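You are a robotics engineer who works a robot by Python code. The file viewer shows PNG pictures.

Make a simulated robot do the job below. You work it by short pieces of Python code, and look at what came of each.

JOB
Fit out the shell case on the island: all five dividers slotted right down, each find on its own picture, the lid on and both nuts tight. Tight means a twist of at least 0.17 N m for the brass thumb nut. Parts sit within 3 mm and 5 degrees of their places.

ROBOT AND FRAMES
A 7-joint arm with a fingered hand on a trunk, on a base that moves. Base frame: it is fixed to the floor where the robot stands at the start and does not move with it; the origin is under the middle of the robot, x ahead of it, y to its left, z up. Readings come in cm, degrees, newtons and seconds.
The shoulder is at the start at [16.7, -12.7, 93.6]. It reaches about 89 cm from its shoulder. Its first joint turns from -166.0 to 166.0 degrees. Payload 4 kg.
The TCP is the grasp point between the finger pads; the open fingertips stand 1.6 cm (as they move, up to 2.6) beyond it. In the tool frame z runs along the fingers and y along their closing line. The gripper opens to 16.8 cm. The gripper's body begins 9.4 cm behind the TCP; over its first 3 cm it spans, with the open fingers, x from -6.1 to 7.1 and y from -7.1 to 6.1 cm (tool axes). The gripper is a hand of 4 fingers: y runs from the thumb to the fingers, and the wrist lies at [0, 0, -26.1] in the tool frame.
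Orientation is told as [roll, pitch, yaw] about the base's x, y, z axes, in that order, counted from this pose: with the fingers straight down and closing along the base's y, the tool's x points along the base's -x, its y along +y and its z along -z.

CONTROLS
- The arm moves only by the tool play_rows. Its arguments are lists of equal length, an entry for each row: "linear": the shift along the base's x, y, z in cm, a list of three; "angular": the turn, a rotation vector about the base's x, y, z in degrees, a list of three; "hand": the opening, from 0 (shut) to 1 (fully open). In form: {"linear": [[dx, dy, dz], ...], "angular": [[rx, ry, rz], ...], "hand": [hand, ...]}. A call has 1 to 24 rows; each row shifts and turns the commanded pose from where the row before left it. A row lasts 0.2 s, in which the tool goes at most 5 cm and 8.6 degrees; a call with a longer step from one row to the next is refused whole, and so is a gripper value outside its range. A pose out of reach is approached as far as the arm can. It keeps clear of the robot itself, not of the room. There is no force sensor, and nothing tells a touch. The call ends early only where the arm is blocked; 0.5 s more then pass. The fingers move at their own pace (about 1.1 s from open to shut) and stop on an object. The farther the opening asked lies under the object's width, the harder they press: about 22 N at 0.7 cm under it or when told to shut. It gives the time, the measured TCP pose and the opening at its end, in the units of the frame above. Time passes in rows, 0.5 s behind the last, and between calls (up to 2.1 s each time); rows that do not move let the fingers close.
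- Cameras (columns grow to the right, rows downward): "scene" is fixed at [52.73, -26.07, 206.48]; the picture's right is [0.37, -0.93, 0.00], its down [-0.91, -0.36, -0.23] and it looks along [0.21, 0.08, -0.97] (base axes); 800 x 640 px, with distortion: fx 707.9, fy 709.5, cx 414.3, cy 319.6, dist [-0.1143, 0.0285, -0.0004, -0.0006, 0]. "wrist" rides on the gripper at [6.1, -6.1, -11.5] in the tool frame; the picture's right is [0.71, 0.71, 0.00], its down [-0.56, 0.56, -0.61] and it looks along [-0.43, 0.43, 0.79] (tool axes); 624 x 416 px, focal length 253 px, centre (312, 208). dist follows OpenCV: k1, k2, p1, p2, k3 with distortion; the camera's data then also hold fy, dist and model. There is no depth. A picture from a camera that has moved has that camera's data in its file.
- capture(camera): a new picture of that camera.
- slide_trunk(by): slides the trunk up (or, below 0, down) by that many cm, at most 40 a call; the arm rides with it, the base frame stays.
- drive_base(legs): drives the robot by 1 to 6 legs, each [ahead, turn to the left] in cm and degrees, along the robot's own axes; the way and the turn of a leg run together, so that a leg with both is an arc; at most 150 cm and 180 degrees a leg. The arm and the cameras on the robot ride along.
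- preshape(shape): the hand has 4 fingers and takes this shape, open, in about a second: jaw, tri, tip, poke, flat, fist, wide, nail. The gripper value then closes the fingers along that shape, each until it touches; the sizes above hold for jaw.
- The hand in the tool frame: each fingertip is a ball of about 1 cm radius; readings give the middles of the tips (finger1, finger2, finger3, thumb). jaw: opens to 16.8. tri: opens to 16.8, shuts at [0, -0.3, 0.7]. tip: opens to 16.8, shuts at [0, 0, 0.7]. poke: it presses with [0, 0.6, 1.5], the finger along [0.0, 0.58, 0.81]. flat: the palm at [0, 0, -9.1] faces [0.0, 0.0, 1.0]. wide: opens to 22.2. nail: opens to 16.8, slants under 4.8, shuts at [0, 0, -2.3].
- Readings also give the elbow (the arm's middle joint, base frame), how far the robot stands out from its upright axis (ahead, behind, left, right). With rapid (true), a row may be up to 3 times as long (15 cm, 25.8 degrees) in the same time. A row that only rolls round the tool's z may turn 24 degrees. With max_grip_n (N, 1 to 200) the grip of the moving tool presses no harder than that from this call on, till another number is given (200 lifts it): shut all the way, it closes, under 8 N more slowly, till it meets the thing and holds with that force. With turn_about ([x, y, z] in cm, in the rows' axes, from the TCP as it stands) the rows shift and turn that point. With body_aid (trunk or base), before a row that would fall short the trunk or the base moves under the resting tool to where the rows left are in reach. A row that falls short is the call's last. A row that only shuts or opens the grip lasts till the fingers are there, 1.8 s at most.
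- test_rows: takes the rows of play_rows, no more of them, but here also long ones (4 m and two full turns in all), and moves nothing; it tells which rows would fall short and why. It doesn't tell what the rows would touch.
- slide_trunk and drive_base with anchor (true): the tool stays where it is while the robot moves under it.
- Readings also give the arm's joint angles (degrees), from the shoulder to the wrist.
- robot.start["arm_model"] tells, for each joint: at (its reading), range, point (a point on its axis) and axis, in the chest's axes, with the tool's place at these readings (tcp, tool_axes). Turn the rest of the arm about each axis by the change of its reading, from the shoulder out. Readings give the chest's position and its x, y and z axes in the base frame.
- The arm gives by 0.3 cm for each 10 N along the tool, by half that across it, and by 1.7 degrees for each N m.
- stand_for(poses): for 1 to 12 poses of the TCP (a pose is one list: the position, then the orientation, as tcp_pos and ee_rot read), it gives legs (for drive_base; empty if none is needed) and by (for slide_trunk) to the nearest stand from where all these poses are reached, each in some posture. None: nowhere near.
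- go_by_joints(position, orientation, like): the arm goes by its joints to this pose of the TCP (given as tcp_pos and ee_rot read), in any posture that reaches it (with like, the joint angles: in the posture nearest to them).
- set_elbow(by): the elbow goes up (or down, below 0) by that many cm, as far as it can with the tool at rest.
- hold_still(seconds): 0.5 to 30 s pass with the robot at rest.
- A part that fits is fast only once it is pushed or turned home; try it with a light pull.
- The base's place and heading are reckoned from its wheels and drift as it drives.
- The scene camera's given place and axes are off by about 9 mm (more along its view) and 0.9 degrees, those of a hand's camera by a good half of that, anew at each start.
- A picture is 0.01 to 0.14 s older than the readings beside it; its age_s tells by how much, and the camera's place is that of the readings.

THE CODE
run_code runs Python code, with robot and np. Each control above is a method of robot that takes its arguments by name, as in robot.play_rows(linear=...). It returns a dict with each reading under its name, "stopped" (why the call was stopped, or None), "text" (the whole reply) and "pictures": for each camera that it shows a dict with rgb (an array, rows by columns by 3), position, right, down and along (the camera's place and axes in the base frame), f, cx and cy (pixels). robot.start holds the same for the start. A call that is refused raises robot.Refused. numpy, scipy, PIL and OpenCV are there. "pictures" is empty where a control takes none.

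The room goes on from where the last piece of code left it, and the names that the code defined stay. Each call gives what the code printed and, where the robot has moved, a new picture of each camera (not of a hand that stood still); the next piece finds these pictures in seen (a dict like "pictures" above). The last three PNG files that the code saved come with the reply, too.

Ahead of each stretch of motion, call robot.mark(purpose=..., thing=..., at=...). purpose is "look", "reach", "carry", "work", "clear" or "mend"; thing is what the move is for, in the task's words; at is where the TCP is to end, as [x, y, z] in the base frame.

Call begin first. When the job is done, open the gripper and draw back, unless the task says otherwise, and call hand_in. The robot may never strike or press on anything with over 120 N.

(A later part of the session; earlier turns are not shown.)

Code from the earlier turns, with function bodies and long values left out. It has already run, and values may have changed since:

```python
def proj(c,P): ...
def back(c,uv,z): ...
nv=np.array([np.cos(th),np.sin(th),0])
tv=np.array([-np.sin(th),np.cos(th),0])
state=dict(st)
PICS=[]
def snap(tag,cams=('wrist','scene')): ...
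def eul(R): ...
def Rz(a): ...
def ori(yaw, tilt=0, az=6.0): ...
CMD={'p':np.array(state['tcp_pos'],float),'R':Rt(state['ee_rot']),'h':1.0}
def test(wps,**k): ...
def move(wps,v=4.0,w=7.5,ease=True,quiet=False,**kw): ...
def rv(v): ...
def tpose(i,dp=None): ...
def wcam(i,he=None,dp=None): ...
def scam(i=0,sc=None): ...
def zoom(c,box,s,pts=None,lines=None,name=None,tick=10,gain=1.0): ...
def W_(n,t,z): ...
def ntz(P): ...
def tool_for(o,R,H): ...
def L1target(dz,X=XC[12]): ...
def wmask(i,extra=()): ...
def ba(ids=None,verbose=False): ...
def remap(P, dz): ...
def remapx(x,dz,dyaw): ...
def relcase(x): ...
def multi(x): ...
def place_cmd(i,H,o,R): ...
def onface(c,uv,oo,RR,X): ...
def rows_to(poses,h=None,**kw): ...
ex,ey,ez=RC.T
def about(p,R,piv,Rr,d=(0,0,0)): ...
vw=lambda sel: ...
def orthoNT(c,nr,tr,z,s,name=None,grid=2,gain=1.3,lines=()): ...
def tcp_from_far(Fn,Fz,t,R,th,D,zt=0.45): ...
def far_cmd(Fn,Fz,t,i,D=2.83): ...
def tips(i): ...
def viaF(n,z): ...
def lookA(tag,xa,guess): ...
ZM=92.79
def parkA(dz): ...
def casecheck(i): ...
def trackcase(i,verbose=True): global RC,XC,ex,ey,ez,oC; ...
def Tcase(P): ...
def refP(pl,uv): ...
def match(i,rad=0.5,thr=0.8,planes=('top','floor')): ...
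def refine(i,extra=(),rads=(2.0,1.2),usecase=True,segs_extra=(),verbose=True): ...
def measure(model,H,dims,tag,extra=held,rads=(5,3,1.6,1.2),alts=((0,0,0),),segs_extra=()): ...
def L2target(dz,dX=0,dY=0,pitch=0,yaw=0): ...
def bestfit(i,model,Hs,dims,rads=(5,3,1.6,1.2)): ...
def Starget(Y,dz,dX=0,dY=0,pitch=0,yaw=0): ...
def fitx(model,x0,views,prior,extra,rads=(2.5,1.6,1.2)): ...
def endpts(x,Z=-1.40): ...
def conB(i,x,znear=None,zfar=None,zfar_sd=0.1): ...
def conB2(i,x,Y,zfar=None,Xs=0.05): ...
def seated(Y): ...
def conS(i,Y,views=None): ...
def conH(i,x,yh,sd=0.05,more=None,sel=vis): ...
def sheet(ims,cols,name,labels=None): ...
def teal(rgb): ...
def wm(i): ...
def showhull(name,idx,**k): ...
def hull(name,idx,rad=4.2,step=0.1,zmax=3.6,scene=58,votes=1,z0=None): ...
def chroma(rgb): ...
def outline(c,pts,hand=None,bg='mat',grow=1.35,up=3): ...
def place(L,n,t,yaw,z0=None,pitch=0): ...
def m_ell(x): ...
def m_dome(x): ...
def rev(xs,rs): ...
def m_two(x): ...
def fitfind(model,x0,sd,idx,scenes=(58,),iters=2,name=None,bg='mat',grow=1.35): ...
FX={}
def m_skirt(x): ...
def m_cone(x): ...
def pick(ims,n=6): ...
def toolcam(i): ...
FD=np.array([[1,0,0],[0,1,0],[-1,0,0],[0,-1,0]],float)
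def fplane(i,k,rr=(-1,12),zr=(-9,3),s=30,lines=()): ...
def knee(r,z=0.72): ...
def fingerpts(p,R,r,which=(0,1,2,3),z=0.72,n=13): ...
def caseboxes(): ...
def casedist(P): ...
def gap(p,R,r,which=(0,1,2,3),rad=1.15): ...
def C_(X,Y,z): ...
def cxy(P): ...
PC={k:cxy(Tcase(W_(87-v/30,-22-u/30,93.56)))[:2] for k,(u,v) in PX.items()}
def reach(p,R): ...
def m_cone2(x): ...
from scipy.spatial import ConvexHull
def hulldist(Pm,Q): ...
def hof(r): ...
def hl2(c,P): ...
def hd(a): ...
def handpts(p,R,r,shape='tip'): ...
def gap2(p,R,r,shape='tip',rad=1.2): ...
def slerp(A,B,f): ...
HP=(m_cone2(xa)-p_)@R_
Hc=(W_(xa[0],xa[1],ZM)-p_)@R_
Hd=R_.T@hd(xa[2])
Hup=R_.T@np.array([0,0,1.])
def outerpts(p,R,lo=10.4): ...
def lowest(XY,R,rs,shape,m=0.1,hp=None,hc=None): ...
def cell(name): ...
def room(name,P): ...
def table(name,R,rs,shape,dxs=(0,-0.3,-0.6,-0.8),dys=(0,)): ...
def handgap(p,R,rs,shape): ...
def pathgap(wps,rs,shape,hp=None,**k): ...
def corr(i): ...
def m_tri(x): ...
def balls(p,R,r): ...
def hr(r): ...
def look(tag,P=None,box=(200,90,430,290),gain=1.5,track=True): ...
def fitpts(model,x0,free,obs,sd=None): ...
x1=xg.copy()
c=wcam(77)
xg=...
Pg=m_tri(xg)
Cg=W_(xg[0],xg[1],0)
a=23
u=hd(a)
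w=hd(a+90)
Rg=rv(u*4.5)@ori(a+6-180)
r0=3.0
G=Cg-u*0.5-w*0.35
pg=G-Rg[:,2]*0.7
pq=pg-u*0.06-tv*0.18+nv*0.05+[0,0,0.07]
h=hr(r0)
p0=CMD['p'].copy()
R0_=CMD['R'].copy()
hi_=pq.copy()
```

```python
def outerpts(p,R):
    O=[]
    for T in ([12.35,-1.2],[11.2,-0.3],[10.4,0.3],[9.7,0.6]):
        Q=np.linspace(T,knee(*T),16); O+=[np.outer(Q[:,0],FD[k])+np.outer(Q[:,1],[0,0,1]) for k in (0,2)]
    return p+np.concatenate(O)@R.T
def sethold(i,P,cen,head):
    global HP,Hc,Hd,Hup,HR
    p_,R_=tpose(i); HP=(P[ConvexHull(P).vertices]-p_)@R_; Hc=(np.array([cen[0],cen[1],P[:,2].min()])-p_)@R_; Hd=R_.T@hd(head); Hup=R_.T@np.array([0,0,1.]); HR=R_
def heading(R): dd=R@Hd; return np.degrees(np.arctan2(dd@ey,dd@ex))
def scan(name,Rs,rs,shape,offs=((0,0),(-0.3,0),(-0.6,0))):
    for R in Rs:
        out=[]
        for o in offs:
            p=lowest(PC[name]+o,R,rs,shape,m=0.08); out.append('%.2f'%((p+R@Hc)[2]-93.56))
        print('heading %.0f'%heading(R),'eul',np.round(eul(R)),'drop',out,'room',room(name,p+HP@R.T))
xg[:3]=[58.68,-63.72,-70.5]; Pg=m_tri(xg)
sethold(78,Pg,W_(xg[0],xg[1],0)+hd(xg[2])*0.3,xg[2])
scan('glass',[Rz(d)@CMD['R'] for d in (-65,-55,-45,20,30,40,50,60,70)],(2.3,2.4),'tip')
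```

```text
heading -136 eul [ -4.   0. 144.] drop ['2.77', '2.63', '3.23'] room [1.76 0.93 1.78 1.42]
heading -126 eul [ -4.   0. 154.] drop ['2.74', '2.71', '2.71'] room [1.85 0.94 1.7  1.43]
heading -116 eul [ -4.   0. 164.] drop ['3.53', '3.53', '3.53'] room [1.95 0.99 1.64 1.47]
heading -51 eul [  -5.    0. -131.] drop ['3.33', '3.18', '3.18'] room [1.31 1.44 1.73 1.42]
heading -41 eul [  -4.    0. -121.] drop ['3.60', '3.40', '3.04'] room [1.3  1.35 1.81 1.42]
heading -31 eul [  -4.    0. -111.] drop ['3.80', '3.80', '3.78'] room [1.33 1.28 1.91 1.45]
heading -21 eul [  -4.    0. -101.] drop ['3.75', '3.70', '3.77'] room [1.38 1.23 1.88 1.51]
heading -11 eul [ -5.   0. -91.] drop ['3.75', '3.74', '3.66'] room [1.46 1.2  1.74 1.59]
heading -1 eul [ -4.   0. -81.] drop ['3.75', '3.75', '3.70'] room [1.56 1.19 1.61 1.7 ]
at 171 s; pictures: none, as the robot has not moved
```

```python
from scipy.optimize import minimize
def bestplace(name,head,rs,shape,woff=1.2,wyaw=0.03,wtilt=0.03,seed=0,N=250,maxtilt=12,yawsd=8):
    base=Rz(head-heading(HR))@HR; rng=np.random.default_rng(seed)
    def mk(x): return rv(ex*x[1]+ey*x[2])@Rz(x[0])@base
    def cost(x):
        R=mk(x); p=lowest(PC[name]+x[3:5],R,rs,shape,m=0.08); rm=room(name,p+HP@R.T).min()
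        return (p+R@Hc)[2]-93.56+woff*np.hypot(*x[3:5])**2/0.5+wyaw*x[0]**2/8+wtilt*np.hypot(x[1],x[2])+10*max(0,0.25-rm)+max(0,np.hypot(x[1],x[2])-maxtilt)
    sd=np.array([yawsd,4,4,0.3,0.25]); x=np.zeros(5); f=cost(x)
    for k in range(N):
        y=x+rng.normal(size=5)*sd*(1.0 if k<N/3 else 0.35 if k<2*N/3 else 0.12); g=cost(y)
        if g<f: x,f=y,g
    R=mk(x); p=lowest(PC[name]+x[3:5],R,rs,shape,m=0.08)
    print(name,'x',x.round(2),'heading %.0f'%heading(R),'eul',np.round(eul(R)),'tcp',cxy(p),'drop %.2f'%((p+R@Hc)[2]-93.56),'room',room(name,p+HP@R.T),'cost %.2f'%f); return p,R
import time; t0=time.time()
pp,Rp=bestplace('glass',-125,(2.3,2.4),'tip'); print(time.time()-t0)
p2,R2=bestplace('glass',0,(2.3,2.4),'tip')
```

```text
glass x [-6.31 -0.12 -0.44 -0.02 -0.06] heading -131 eul [ -5.   0. 148.] tcp [-7.5   5.29 97.2 ] drop 2.39 room [2.37 0.35 1.68 1.48] cost 2.56
4.502936840057373
glass x [-0.65  0.2  -3.66 -0.01 -0.04] heading -1 eul [ -1.   0. -81.] tcp [-6.89  4.6  98.4 ] drop 3.58 room [2.15 0.61 1.57 1.74] cost 3.70
at 171 s; pictures: none, as the robot has not moved
```

```python
sethold(78,Pg,W_(xg[0],xg[1],0),xg[2]); PC['glass']=np.array([-7.13,5.15])
pp,Rp=bestplace('glass',-127,(2.3,2.4),'tip')
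p0=CMD['p'].copy(); Rs=CMD['R'].copy()
wps=[(p0+[0,0,4.3],slerp(Rs,Rp,0.03),0),(W_(58.5,-58,101.6),slerp(Rs,Rp,0.2),0),(W_(59.5,-40,101.0),slerp(Rs,Rp,0.85),0),(pp+[0,0,2.8]-ex*1.0,Rp,0),(pp+[0,0,1.5],Rp,0,2)]
g=pathgap(wps,(2.3,),'tip',HP); print(g); r=test(wps)
if 'every row' in r['text'] and min(g[1:])>0.55:
    robot.mark(purpose='carry',thing='sea glass',at=pp.round(1).tolist()); move(wps); i=look('hoverGlass','held')
```

```text
glass x [-5.01 -2.53  0.97  0.1   0.05] heading -132 eul [ -2.   1. 148.] tcp [-7.7   5.24 97.13] drop 2.31 room [2.13 0.59 1.58 1.59] cost 2.51
[2.0, 3.0, 2.9, 3.0, 3.2, 3.1, 3.0, 2.7, 2.5, 1.7, 1.0, 0.9]
12 every row is in reach
fingertips at the last pose, as now bent (base frame): [[77.7, -33.8, 98.8], [67.4, -29.8, 97.9], [60.2, -22.8, 97.9], [69.7, -26.0, 98.1]]
t 174.5 tcp [68.46, -27.93, 98.59] [-1.8, 1.1, 148.0] err [-0.07  0.21 -0.04] [-0.3 -0.2  0.3] grip 2.89 q [24.4, -25.3, -13.4, 135.8, -1.4, 55.6, 129.6] chest z 110.56
pose corr [-0.005  0.02  -0.002  0.15   0.065 -0.082] edges 178 matches 32 [0.35, 0.26]
80 tcp [ 65.15 -34.99  98.53] cmd [ 65.21 -35.15  98.63] [[10.89, -0.02, -0.02], [-0.09, 2.05, 0.53], [-9.64, -0.05, 0.54], [-0.05, -2.26, 0.61]] 2.89
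at 174 s; pictures: scene, wrist, a.png
```

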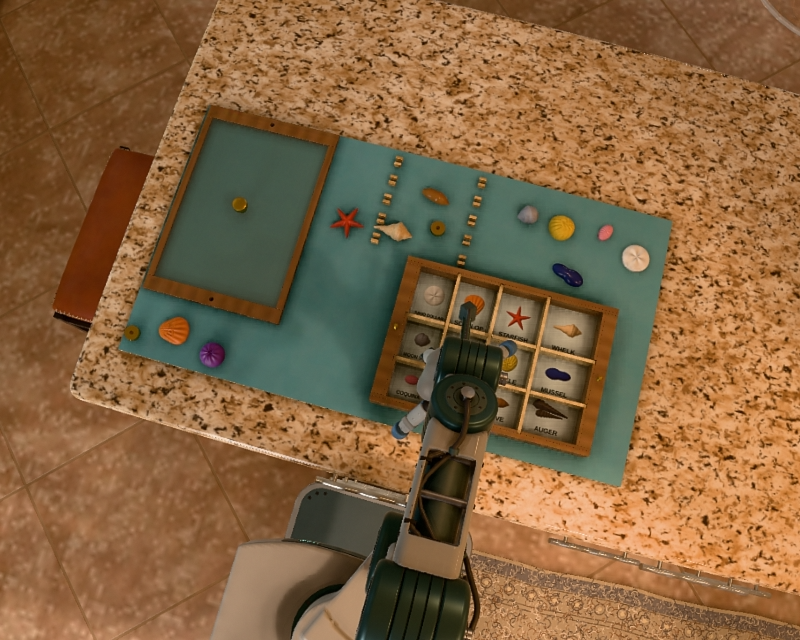

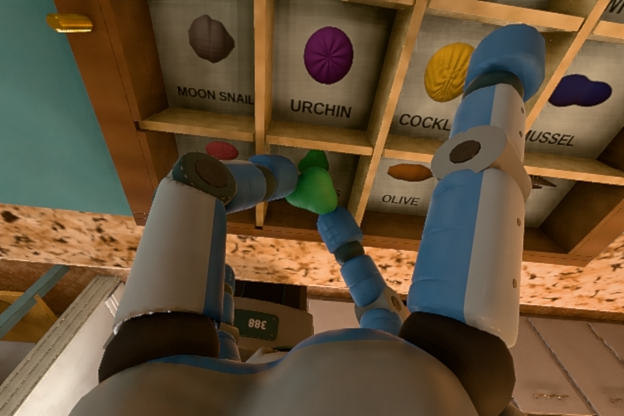

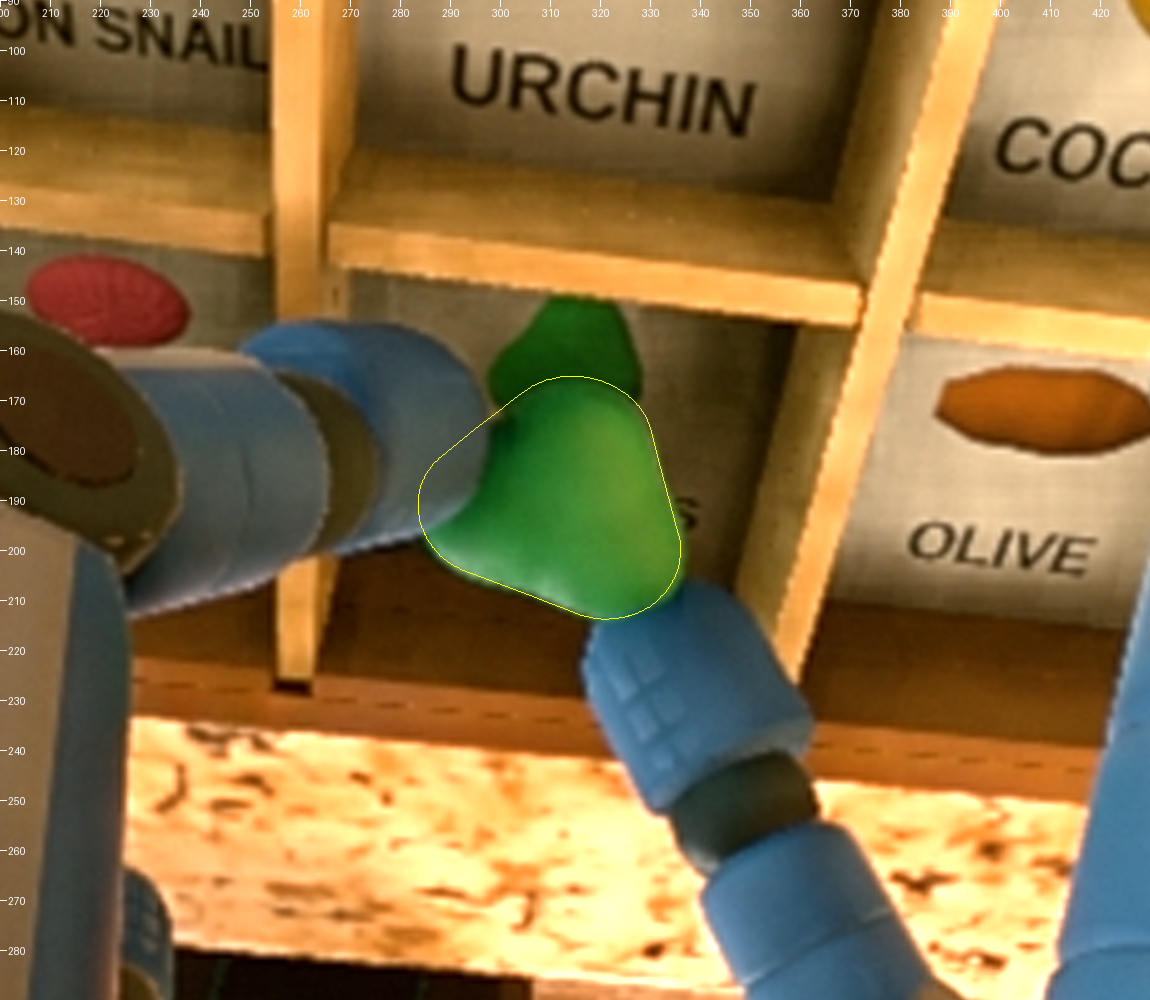

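```python
def release(name,pp,Rp,i,w0,up=3.2,dh=0.9):
    pq=pp+corr(i)*0.8; h=(w0+dh)/16.8
    rows_to([(pq+[0,0,0.7],Rp),(pq+[0,0,0.2],Rp),(pq,Rp)])
    robot.mark(purpose='clear',thing=name,at=(pq+[0,0,up]).round(1).tolist())
    rows_to([(pq+[0,0,0.1],Rp,h),(pq+[0,0,0.3],Rp,h),(pq+[0,0,0.8],Rp,h),(pq+[0,0,1.9],Rp,h),(pq+[0,0,up],Rp,h)])
release('sea glass',pp,Rp,80,2.9)
i=look('relGlass',None,box=(200,70,430,270))
```

```text
t 175.3 tcp [68.66, -28.13, 97.14] [-1.8, 1.1, 148.0] err [ 0.07  0.13 -0.07] [-0.3 -0.2  0.3] grip 2.88 q [24.3, -25.0, -11.7, 137.3, -1.3, 52.4, 129.2] chest z 110.56
t 176.8 tcp [68.57, -28.11, 100.51] [-1.8, 1.2, 148.0] err [-0.02  0.15  0.1 ] [-0.3 -0.2  0.3] grip 3.81 q [24.1, -24.6, -15.2, 133.2, -1.6, 60.0, 129.3] chest z 110.56
pose corr [ 0.07   0.058 -0.019  0.07  -0.011 -0.081] edges 227 matches 41 [0.29, 0.21]
81 tcp [ 65.28 -35.1  100.51] cmd [ 65.26 -35.28 100.41] [[12.15, 0.06, -0.97], [0.07, 2.77, 0.64], [-12.21, -0.02, -1.28], [0.06, -2.93, 0.73]] 3.81
at 177 s; pictures: scene, wrist, a.png
```

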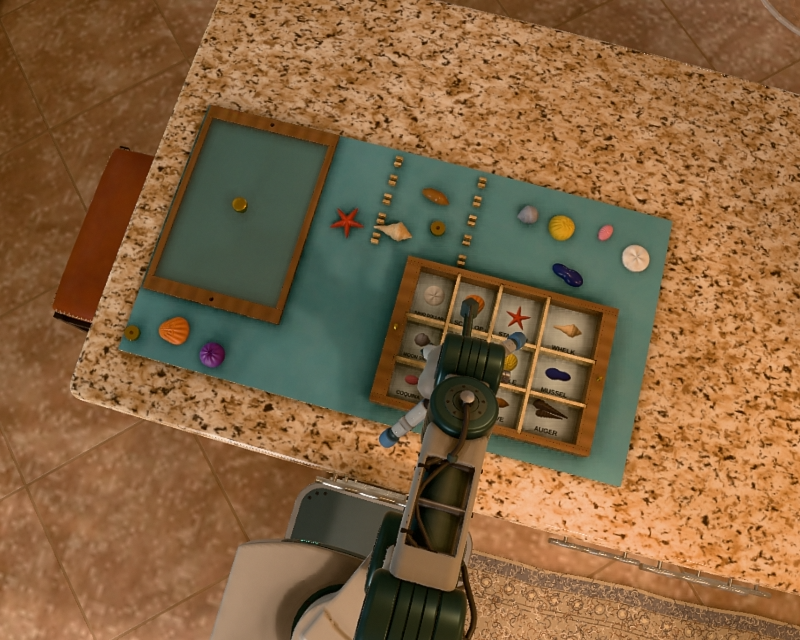

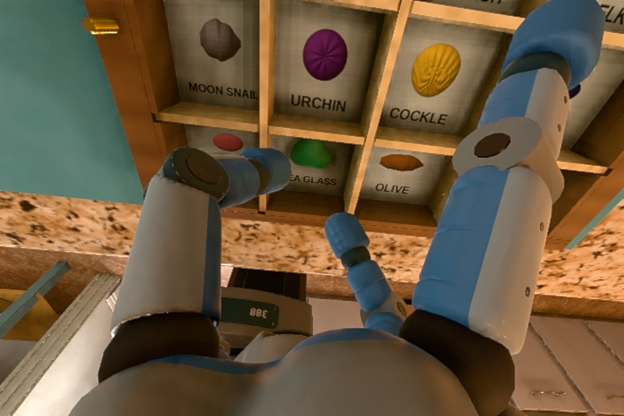

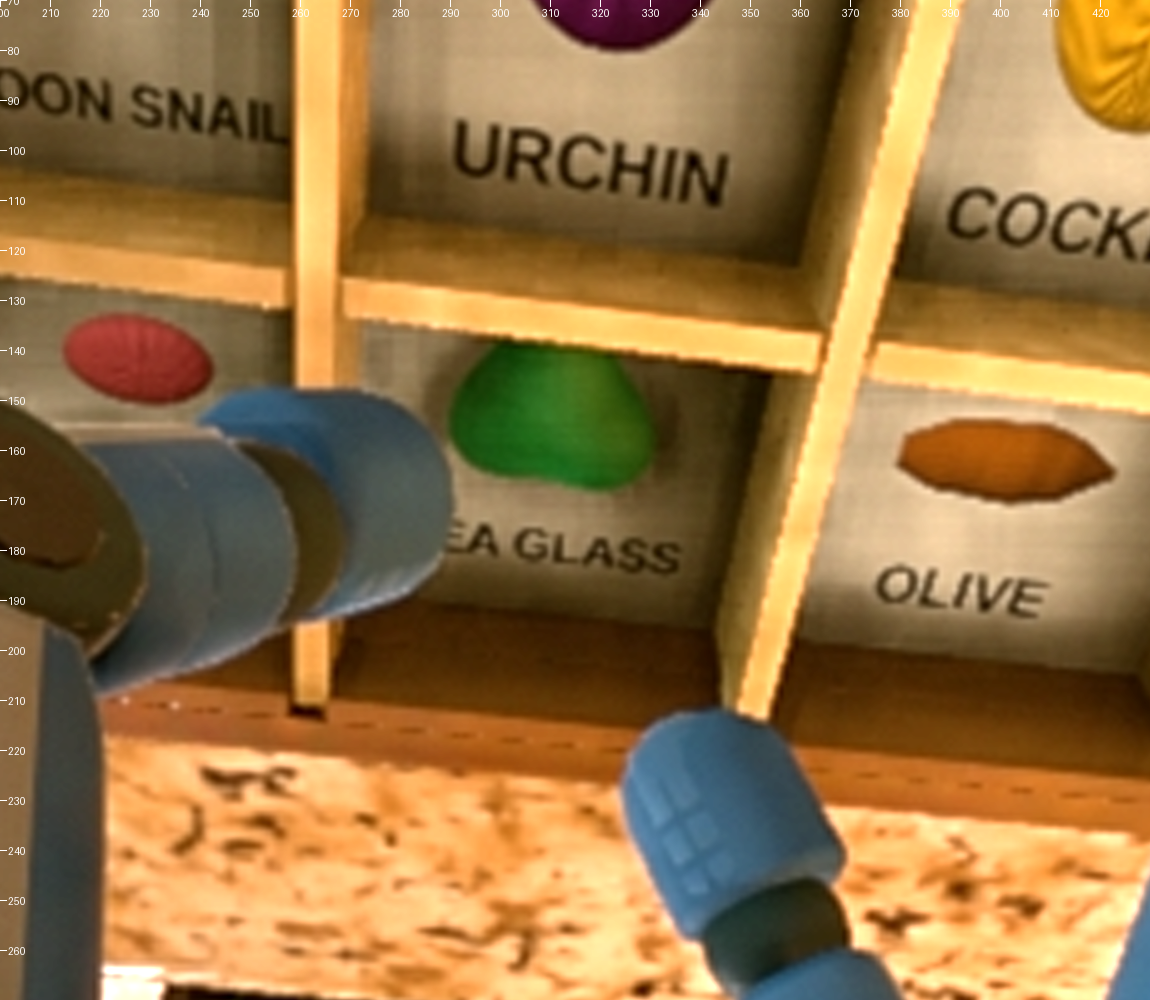

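```python
orthoNT(scam(81),(52,108),(-14,26),93.6,19,'a.png',grid=4)
sheet([zoom(wcam(k),b,5,gain=1.4) for k,b in ((0,(400,250,624,416)),(1,(400,250,624,416)))],2,'b.png')
for k in range(len(PICS)):
    c=wcam(k); P=W_(63.7,10.8,93.3); 
    if (P-c['position'])@c['along']>1:
        q=proj(c,P)[0]
        if 0<q[0]<624 and 0<q[1]<416 and wm(k)[int(q[1]),int(q[0])]: print(k,q.round(),end='; ')
```

```text
0 [363. 292.]; 1 [357. 261.];
at 177 s; pictures: a.png
```

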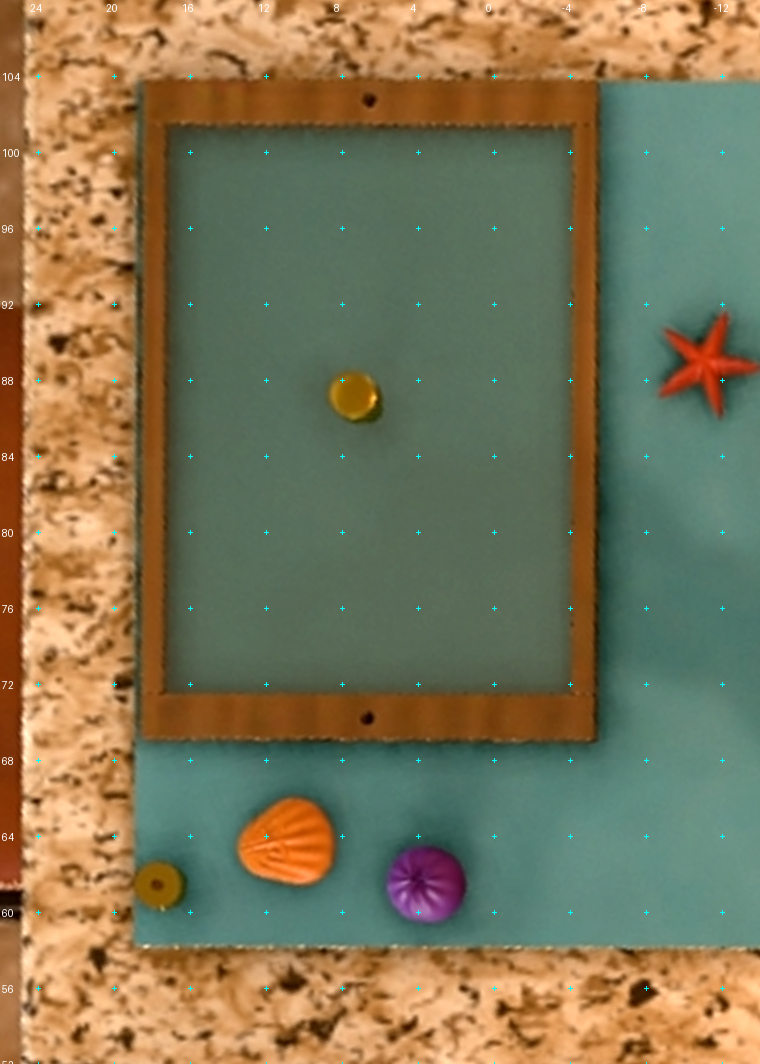

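```python
def tipR(head,tilt=0,roll=0):
    """outer-finger axis (tool +x) at this heading; tilt raises that side; roll lowers finger2 (+y)"""
    return rv(hd(head)*roll)@rv(-hd(head+90)*tilt)@ori(head+6-180)
Rg=tipR(-20,4); print(Rg[:,0].round(2),Rg[:,1].round(2),hd(-20).round(2))
xu=FX['urchin']; Pu=m_dome(xu); r0=3.45
G=W_(xu[0],xu[1],ZM+1.27); pg=G-Rg[:,2]*0.7; h=hr(r0)
p0=CMD['p'].copy(); Rs=CMD['R'].copy()
wps=[(p0+[0,0,1.2]+tv*2,Rs,h),(W_(61,-14,101.5),slerp(Rs,Rg,0.6),h),(pg+[0,0,5.5]-tv*2.5,Rg,h),(pg+[0,0,2.8],Rg,h,2.5)]
g=pathgap(wps,(r0+.15,),'tip'); print(g); r=test(wps+[(pg,Rg,h)])
if 'every row' in r['text'] and min(g)>1:
    robot.mark(purpose='reach',thing='urchin',at=pg.round(1).tolist()); move(wps); i=look('preUrchin',Pu)
```

```text
[ 0.97 -0.24  0.07] [-0.24 -0.97  0.  ] [ 0.97 -0.24  0.  ]
[2.9, 2.9, 2.9, 2.9, 2.3, 4.6, 7.9, 11.7, 15.5, 19.0, 19.9, 20.5]
13 every row is in reach
fingertips at the last pose, as now bent (base frame): [[72.3, 7.4, 96.6], [60.1, 7.6, 94.1], [48.7, 13.3, 95.0], [61.4, 13.1, 94.0]]
t 179.7 tcp [60.78, 10.28, 97.56] [0.1, 4.3, 166.0] err [0.  0.1 0. ] [-0.2 -0.3 -0. ] grip 5.05 q [-23.6, -34.0, 6.9, 116.1, 7.6, 55.9, 160.6] chest z 110.47
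pose corr [-0.093  0.079 -0.1   -0.083  0.118 -0.068] edges 30 matches 32 [0.8, 0.26]
82 tcp [61.43  3.93 97.46] cmd [61.51  3.77 97.56] [[12.4, 0.06, -1.23], [-0.04, 3.52, 0.63], [-12.37, 0.03, -1.24], [0.02, -3.51, 0.74]] 5.05
at 180 s; pictures: scene, wrist, a.png
```

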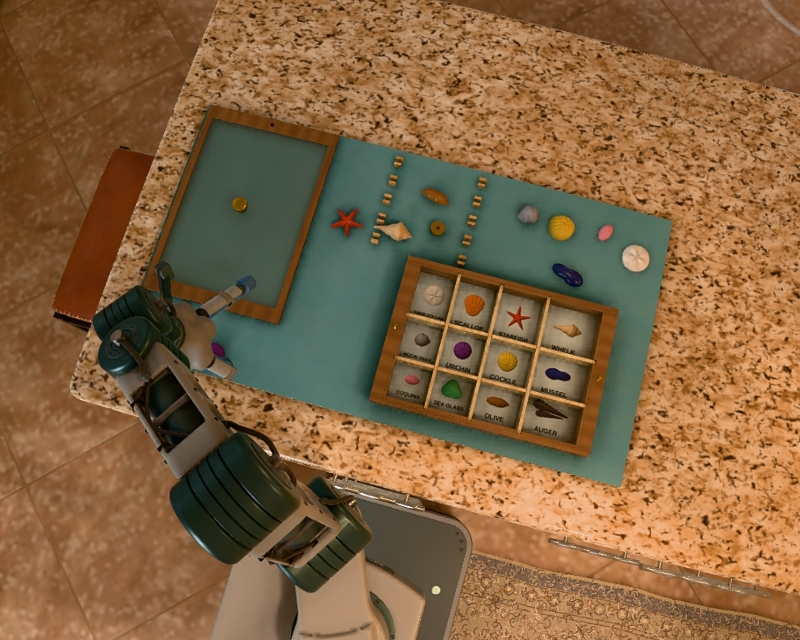

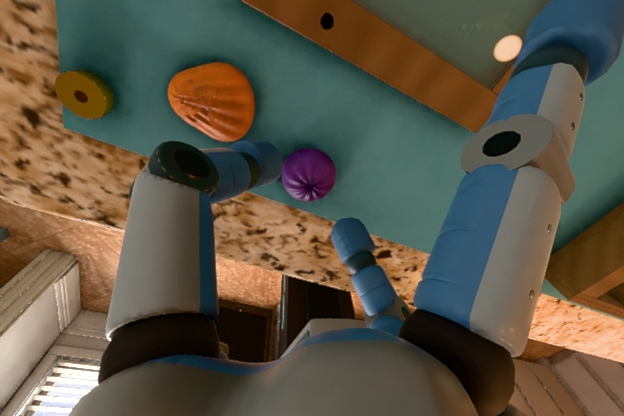

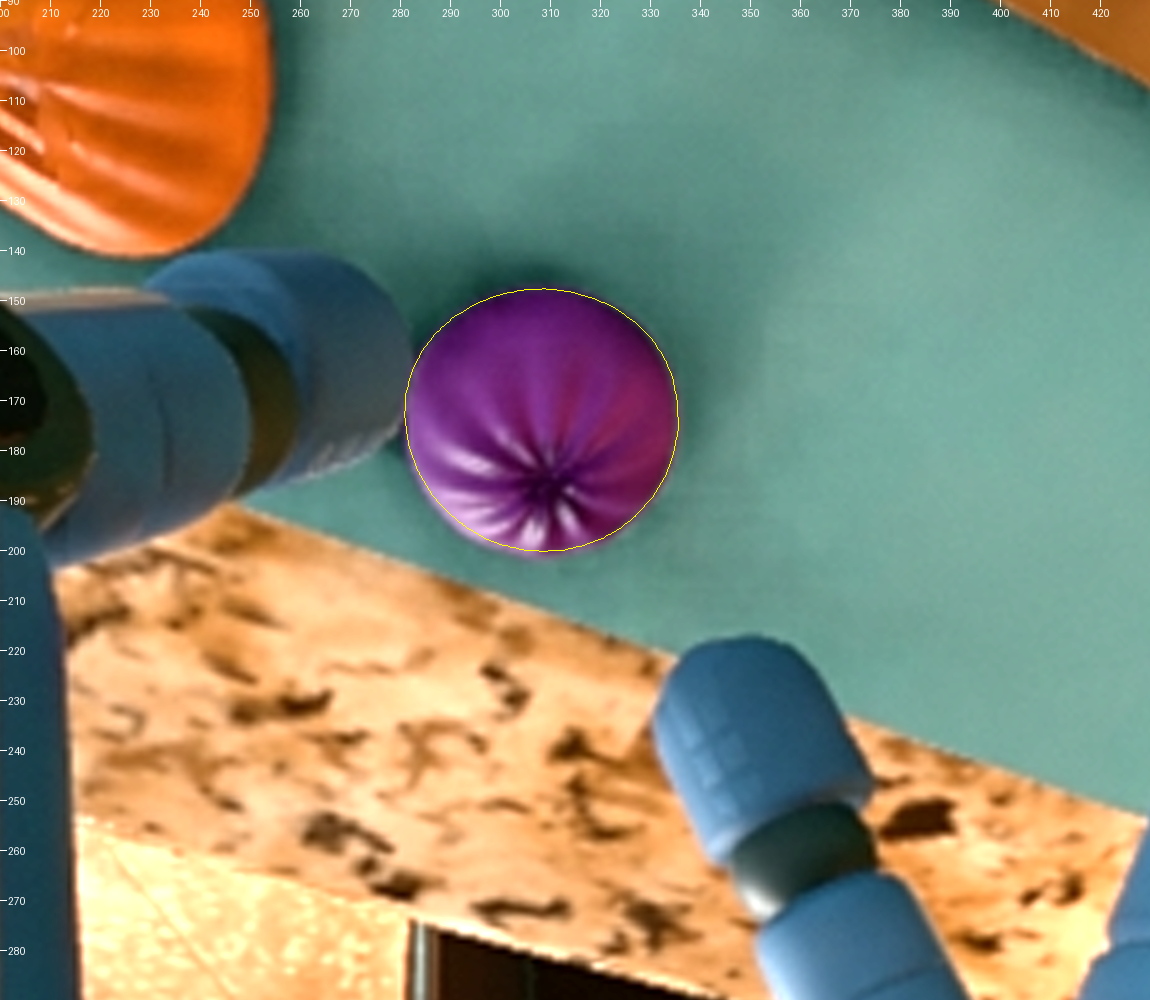

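```python
def grab(name,pg,Rg,i,F=6,nclose=4,lift=2.3,tgt=None,k=0.8):
    pq=pg+corr(i)*k; p0=CMD['p'].copy(); dz=p0[2]-pq[2]
    zs=[z for z in (2.6,1.7,0.9,0.3,0) if z<dz-0.3]
    rows_to([(pq+[0,0,z],Rg) for z in zs]); print(state['fingertips'])
    rows_to([(pq,Rg,0.0)]*nclose,max_grip_n=F); print(state['fingertips'])
    snap('grip '+name); j=len(PICS)-1; refine(j); print('grip picture',j,ntz(tpose(j)[0]))
    return pq,j
def liftup(name,pq,Rg,tgt,zs=(0.2,0.7,1.5,2.3)):
    robot.mark(purpose='carry',thing=name,at=C_(*PC[tgt],97.5).round(1).tolist())
    rows_to([(pq+[0,0,z],Rg,0.0) for z in zs])
pq,j=grab('urchin',pg,Rg,82)
if state['grip_width']>3.2:
    liftup('urchin',pq,Rg,'urchin'); i=look('liftUrchin',None,box=(230,120,400,270))
sheet([zoom(wcam(k),(250,130,380,260),5,gain=1.5) for k in (j,len(PICS)-1)],2,'a.png')
```

```text
t 180.8 tcp [60.85, 10.18, 94.77] [0.1, 4.3, 166.0] err [-0.    0.12 -0.07] [-0.2 -0.3 -0. ] grip 5.05 q [-23.4, -33.7, 9.8, 118.5, 6.7, 50.6, 161.3] chest z 110.47
[[12.4, 0.06, -1.23], [-0.04, 3.52, 0.63], [-12.37, 0.03, -1.24], [0.02, -3.51, 0.74]]
t 182.9 tcp [60.84, 10.19, 94.81] [0.0, 4.3, 166.0] err [-0.01  0.13 -0.03] [-0.1 -0.3 -0. ] grip 3.33 q [-23.4, -33.8, 9.7, 118.6, 6.6, 50.6, 161.4] chest z 110.47
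[[11.09, -0.01, -0.26], [0.0, 2.62, 0.6], [-10.64, 0.01, -0.05], [0.04, -2.29, 0.58]]
pose corr [-0.005  0.067 -0.031 -0.041 -0.026 -0.036] edges 9 matches 23 [0.28, 0.1]
grip picture 83 [61.55  3.85 94.79]
t 184.2 tcp [60.76, 10.21, 97.19] [0.1, 4.3, 166.0] err [-0.09  0.15  0.05] [-0.2 -0.3 -0. ] grip 2.0 q [-23.8, -33.6, 7.0, 116.8, 7.4, 55.0, 160.6] chest z 110.46
pose corr [ 0.015  0.055 -0.074  0.073  0.141  0.012] edges 27 matches 28 [0.63, 0.47]
84 tcp [61.48  3.86 97.07] cmd [61.57  3.64 97.14] [[12.17, -0.03, -1.05], [0.01, 1.94, 0.62], [-12.24, -0.07, -0.96], [-0.03, -1.75, 0.63]] 2.0
at 185 s; pictures: scene, wrist, a.png
```

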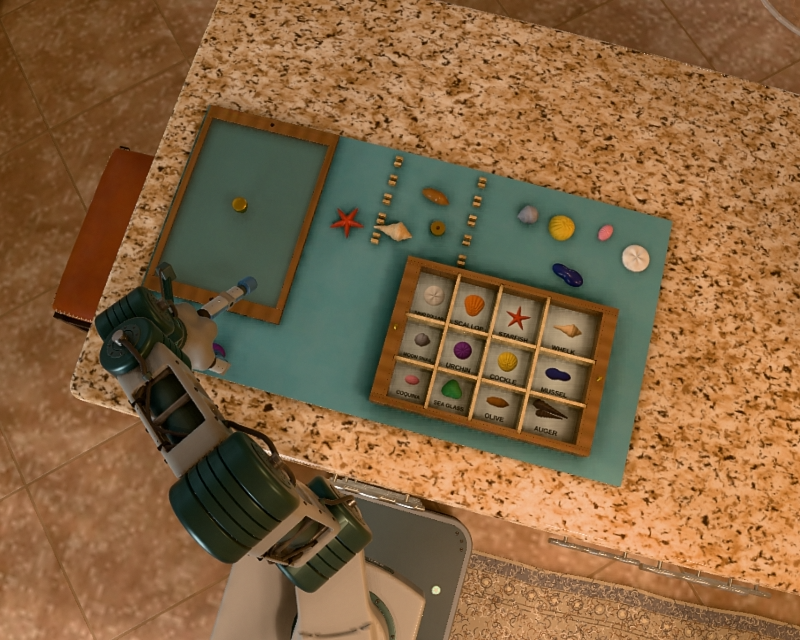

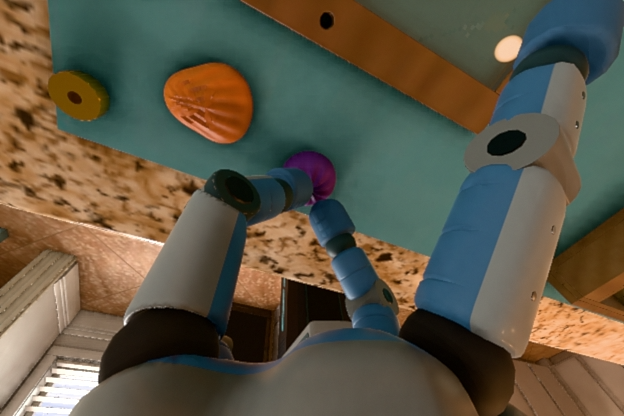

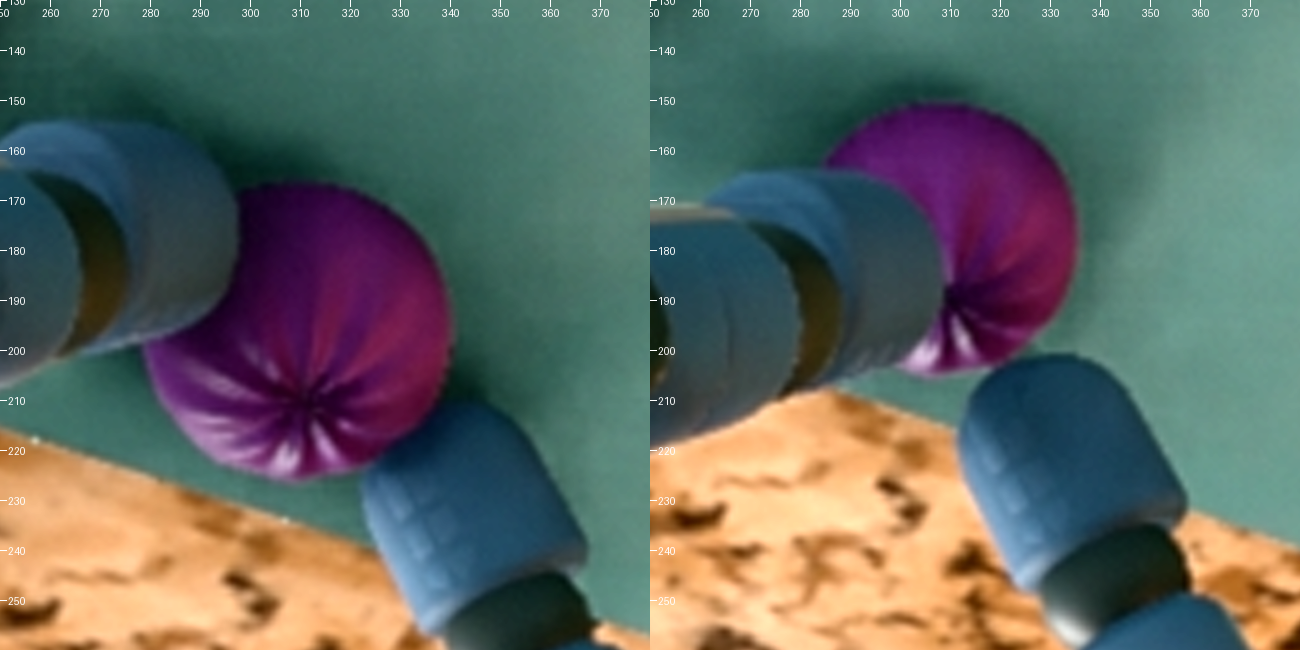

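```python
xu2,ims=fitfind(m_dome,xu,[1,1,1e-3,1e-3,1e-3,1e-3,1e-3],[84],scenes=(),name='urchin',grow=1.15)
xu3,ims=fitfind(m_skirt,[xu[0],xu[1],0,2,2,1.9,0.1],[1,1,1e-3,.3,.3,.5,.5],[82,0,1,4],scenes=(81,),name='urchin shape',grow=1.15)
Pu=m_dome(xu2); G=W_(xu2[0],xu2[1],ZM+1.21); pg=G-Rg[:,2]*0.7; pq=pg+corr(83)*0.9; print(ntz(pq),corr(83))
robot.mark(purpose='mend',thing='urchin',at=pg.round(1).tolist()); h=hr(3.3)
rows_to([(pq+[0,0,z],Rg,h) for z in (2.3,2.1,1.6,0.9,0.3,0)]); print(state['fingertips'])
rows_to([(pq,Rg,0.0)]*3,max_grip_n=5); print(state['fingertips'])
rows_to([(pq-[0,0,0.25],Rg,0.0),(pq-[0,0,0.45],Rg,0.0)]); print(state['fingertips'])
i=look('gripUrchin2',Pu,box=(250,130,380,260))
```

```text
urchin [61.53  3.72 -6.88  1.99  2.04  1.96  0.05] [(84, 25, 0.3)]
urchin shape [61.56  3.76 -0.    1.99  2.01  1.94  0.09] [(82, 36, 0.3), (0, 36, 0.1), (1, 36, 0.1), ('s81', 36, 0.3)]
[61.49  3.55 96.81] [ 0.03735678 -0.20385209  2.34567225]
t 186.3 tcp [60.79, 10.1, 96.79] [0.1, 4.3, 166.0] err [ 0.    0.14 -0.02] [-0.2 -0.3 -0. ] grip 4.5 q [-23.8, -33.2, 7.3, 117.3, 7.2, 54.3, 160.5] chest z 110.47
[[12.33, 0.03, -1.11], [-0.01, 3.32, 0.69], [-12.47, -0.02, -1.21], [0.08, -3.29, 0.69]]
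t 188.6 tcp [60.78, 10.1, 96.8] [0.1, 4.3, 166.0] err [-0.01  0.14 -0.01] [-0.2 -0.3 -0. ] grip 0.01 q [-23.8, -33.2, 7.2, 117.3, 7.2, 54.3, 160.5] chest z 110.46
[[11.4, -0.01, -0.37], [-0.01, 0.8, 0.67], [-11.52, -0.01, -0.48], [-0.04, -0.62, 0.69]]
t 189.3 tcp [60.9, 10.04, 96.68] [-0.1, 4.4, 165.9] err [0.11 0.08 0.32] [-0.  -0.4 -0.1] grip 0.01 q [-23.9, -33.2, 7.3, 117.6, 7.2, 53.8, 160.6] chest z 110.48
[[10.24, -0.01, 0.28], [-0.01, 0.8, 0.67], [-11.09, 0.06, -0.24], [-0.04, -0.62, 0.69]]
pose corr [-0.072  0.087 -0.089 -0.004  0.054 -0.039] edges 22 matches 28 [0.22, 0.14]
85 tcp [61.52  3.71 96.62] cmd [61.49  3.55 96.36] [[10.24, -0.01, 0.28], [-0.01, 0.8, 0.67], [-11.09, 0.06, -0.24], [-0.04, -0.62, 0.69]] 0.01
at 189 s; pictures: scene, wrist, a.png
```

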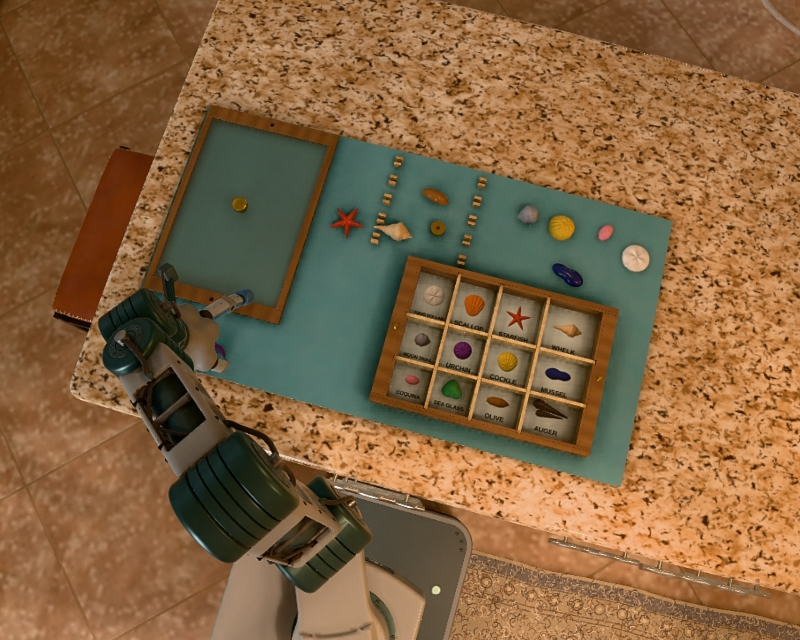

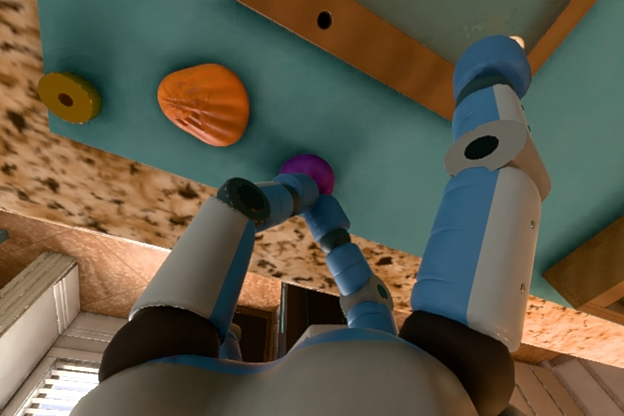

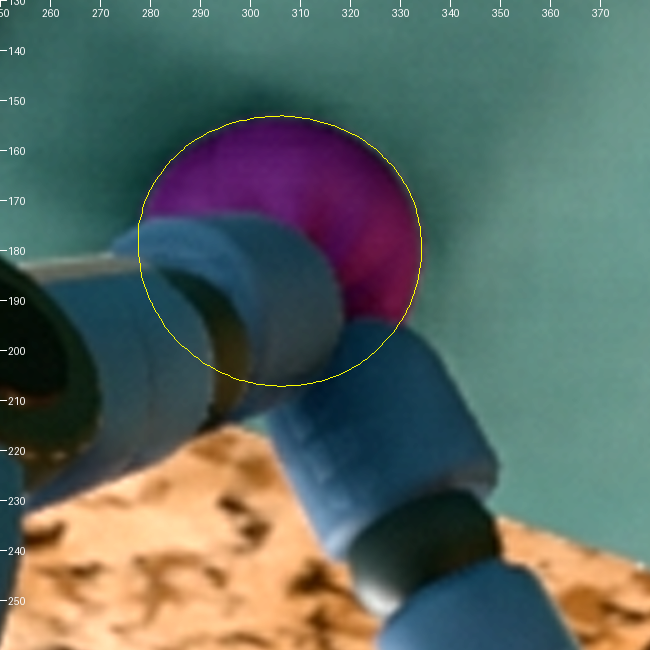

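```python
_snap=snap
def snap(tag,cams=('wrist','scene')):
    d=_snap(tag,cams); d['cmd']=CMD['p'].copy(); return d
def corr(i):
    b=PICS[i].get('cmd',CMD['p'])-tpose(i)[0]; assert np.linalg.norm(b)<0.45,b; return b
pq=pg+0.03*nv-0.2*tv+[0,0,0.05]; print(ntz(pq)); h=hr(3.3)
rows_to([(pq+[0,0,z],Rg,h) for z in (2.3,2.3,2.2,1.7,0.9,0.3,0)]); print(state['fingertips'])
assert abs(state['tcp_pos'][2]-94.72)<0.2
rows_to([(pq,Rg,0.0)]*3,max_grip_n=5); print(state['fingertips'])
rows_to([(pq-[0,0,0.25],Rg,0.0),(pq-[0,0,0.45],Rg,0.0)]); print(state['fingertips'])
i=look('gripUrchin2',Pu,box=(250,130,380,260))
```

```text
[61.51  3.53 94.75]
t 191.3 tcp [60.74, 9.98, 94.62] [0.1, 4.3, 165.9] err [-0.06  0.04 -0.13] [-0.2 -0.3 -0.1] grip 4.74 q [-24.0, -33.0, 9.4, 119.3, 6.6, 50.2, 161.2] chest z 110.47
[[12.32, -0.01, -1.25], [-0.08, 3.26, 0.69], [-12.31, 0.01, -1.22], [-0.02, -3.36, 0.63]]
t 192.4 tcp [60.74, 9.99, 94.61] [0.1, 4.3, 165.9] err [-0.06  0.05 -0.14] [-0.2 -0.3 -0.1] grip 3.37 q [-24.0, -32.9, 9.4, 119.2, 6.6, 50.3, 161.2] chest z 110.46
[[12.3, 0.03, -1.03], [-0.01, 2.49, 0.57], [-12.26, -0.08, -1.1], [0.02, -2.66, 0.59]]
t 193.3 tcp [60.71, 10.12, 94.61] [0.1, 4.4, 166.0] err [-0.09  0.18  0.31] [-0.2 -0.4 -0. ] grip 3.5 q [-24.0, -32.9, 9.6, 119.2, 6.6, 50.1, 161.2] chest z 110.54
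[[10.7, -0.01, 0.18], [-0.01, 2.49, 0.57], [-10.65, -0.02, 0.1], [-0.06, -2.51, 0.62]]
pose corr [-0.03   0.017  0.012  0.04  -0.003 -0.078] edges 8 matches 23 [0.14, 0.14]
86 tcp [61.45  3.71 94.61] cmd [61.51  3.53 94.3 ] [[10.7, -0.01, 0.18], [-0.01, 2.49, 0.57], [-10.65, -0.02, 0.1], [-0.06, -2.51, 0.62]] 3.5
at 193 s; pictures: scene, wrist, a.png
```

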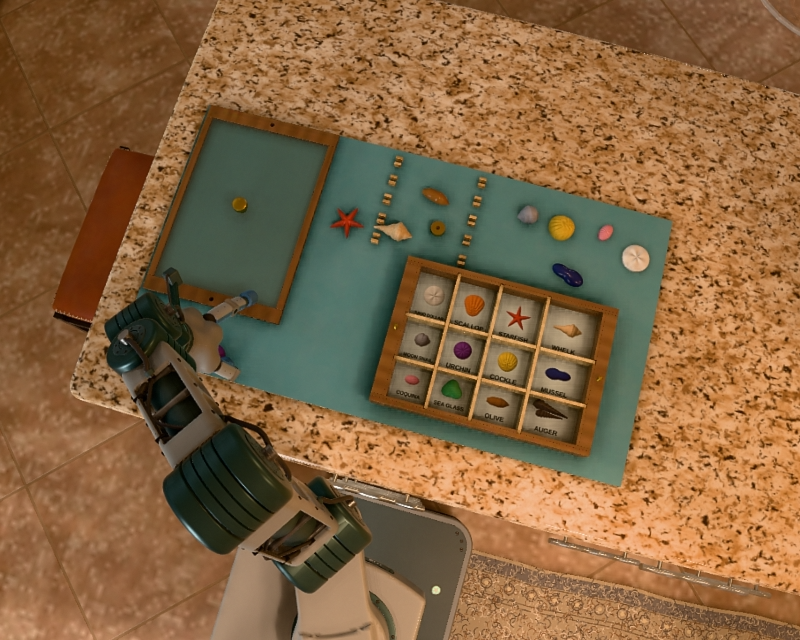

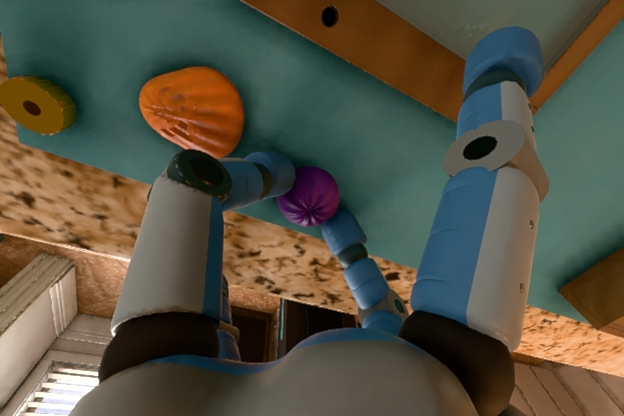

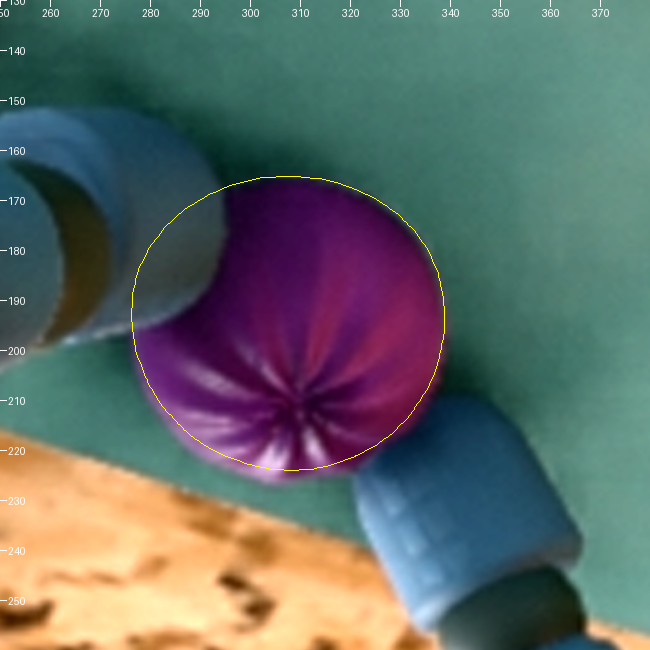

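```python
liftup('urchin',pq,Rg,'urchin',zs=(-0.2,0.05,0.4,1.0,1.8))
i=look('liftUrchin2',None,box=(250,130,380,260))
```

```text
t 194.8 tcp [60.68, 10.01, 96.45] [0.1, 4.4, 166.0] err [-0.12  0.07 -0.1 ] [-0.2 -0.4 -0. ] grip 3.44 q [-22.0, -36.0, 8.2, 117.0, 7.2, 53.7, 161.5] chest z 110.58
pose corr [ 0.015  0.137  0.02   0.051  0.037 -0.041] edges 20 matches 31 [0.18, 0.18]
87 tcp [61.44  3.76 96.4 ] cmd [61.51  3.53 96.55] [[10.47, 0.03, 0.27], [-0.01, 2.49, 0.57], [-10.26, 0.04, 0.26], [-0.06, -2.51, 0.62]] 3.44
at 195 s; pictures: scene, wrist, a.png
```

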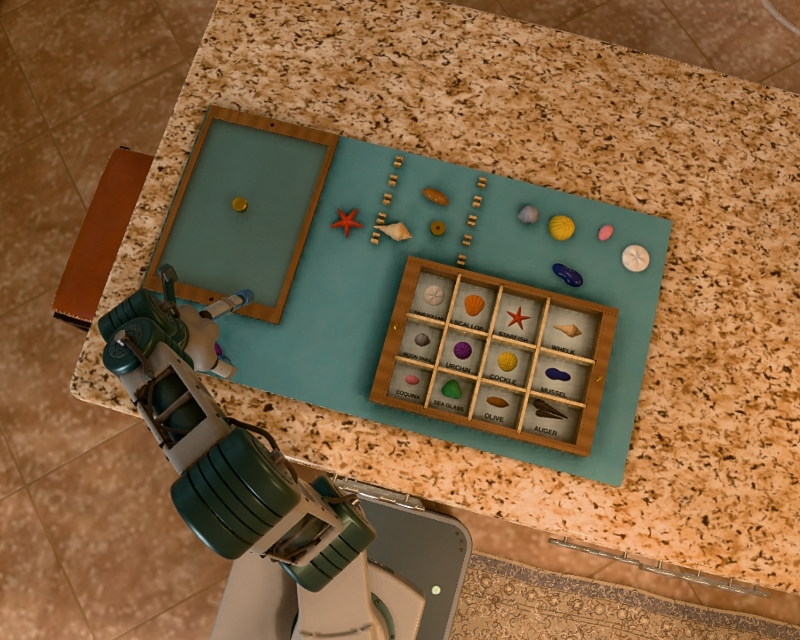

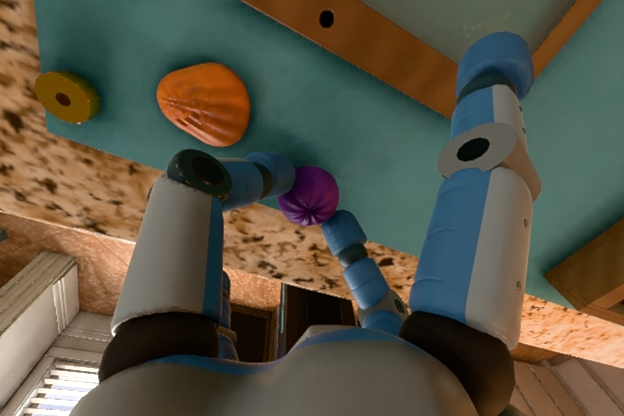

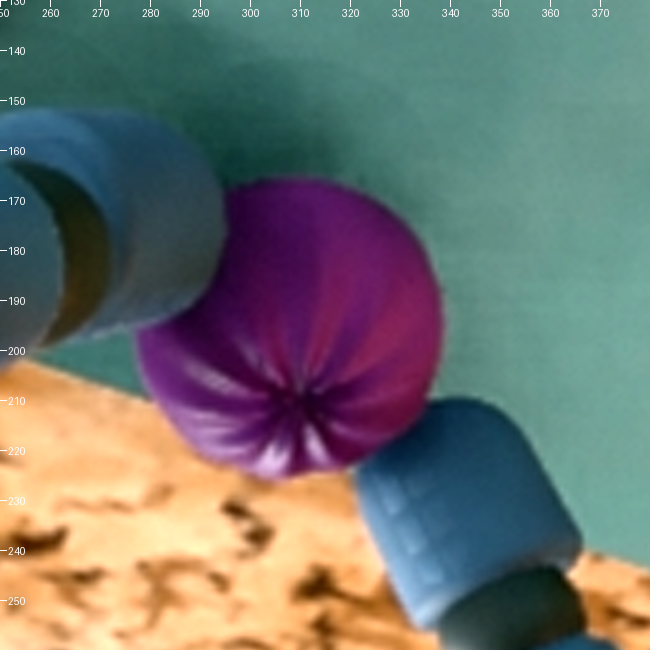

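```python
xu2[:2]=[61.46,3.72]; Pu=m_dome(xu2); sethold(86,Pu,W_(xu2[0],xu2[1],0),0)
pp,Rp=bestplace('urchin',-25,(2.68,2.75),'tip',wyaw=0.003)
p0=CMD['p'].copy(); Rs=CMD['R'].copy()
pm=C_(-4.5,21.5,100.6)
wps=[(W_(62.5,-2,98.0),slerp(Rs,Rp,0.15),0),(W_(66,-12,100.3),slerp(Rs,Rp,0.7),0),(pm,Rp,0)]
g=pathgap(wps,(2.7,),'tip',HP); print(g); r=test(wps+[(pp,Rp,0)])
if 'every row' in r['text'] and min(g)>1:
    robot.mark(purpose='carry',thing='urchin',at=pp.round(1).tolist()); move(wps,v=3.5); i=look('midUrchin','held',box=(250,130,380,260))
    sheet([zoom(wcam(k),(250,130,380,260),5,gain=1.5,lines=[(hl2(wcam(k),tpose(k)[0]+HP@tpose(k)[1].T),'yellow')]) for k in (87,i)],2,'a.png')
```

```text
urchin x [ 3.07  1.38 -3.98 -0.15  0.07] heading -22 eul [ -4.   6. 144.] tcp [-0.52  5.19 97.74] drop 2.36 room [1.87 0.74 1.26 1.2 ] cost 2.56
[18.8, 15.0, 10.9, 7.4, 4.1, 2.0, 2.5]
12 every row is in reach
fingertips at the last pose, as now bent (base frame): [[84.0, -33.4, 98.7], [74.2, -29.3, 96.9], [67.3, -21.3, 96.3], [77.1, -25.3, 97.2]]
t 196.9 tcp [69.81, -11.51, 100.5] [-3.5, 6.6, 144.1] err [-0.13  0.12 -0.1 ] [-0.2 -0.1  0.2] grip 3.44 q [-0.6, -28.0, -11.3, 130.0, 8.8, 55.4, 152.3] chest z 110.55
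pose corr [-0.021  0.066  0.002  0.058 -0.015 -0.034] edges 152 matches 24 [0.53, 0.16]
88 tcp [ 68.26 -18.68 100.5 ] cmd [ 68.34 -18.88 100.6 ] [[10.47, 0.03, 0.27], [-0.01, 2.49, 0.57], [-10.26, 0.04, 0.26], [-0.06, -2.51, 0.62]] 3.44
at 197 s; pictures: scene, wrist, a.png
```

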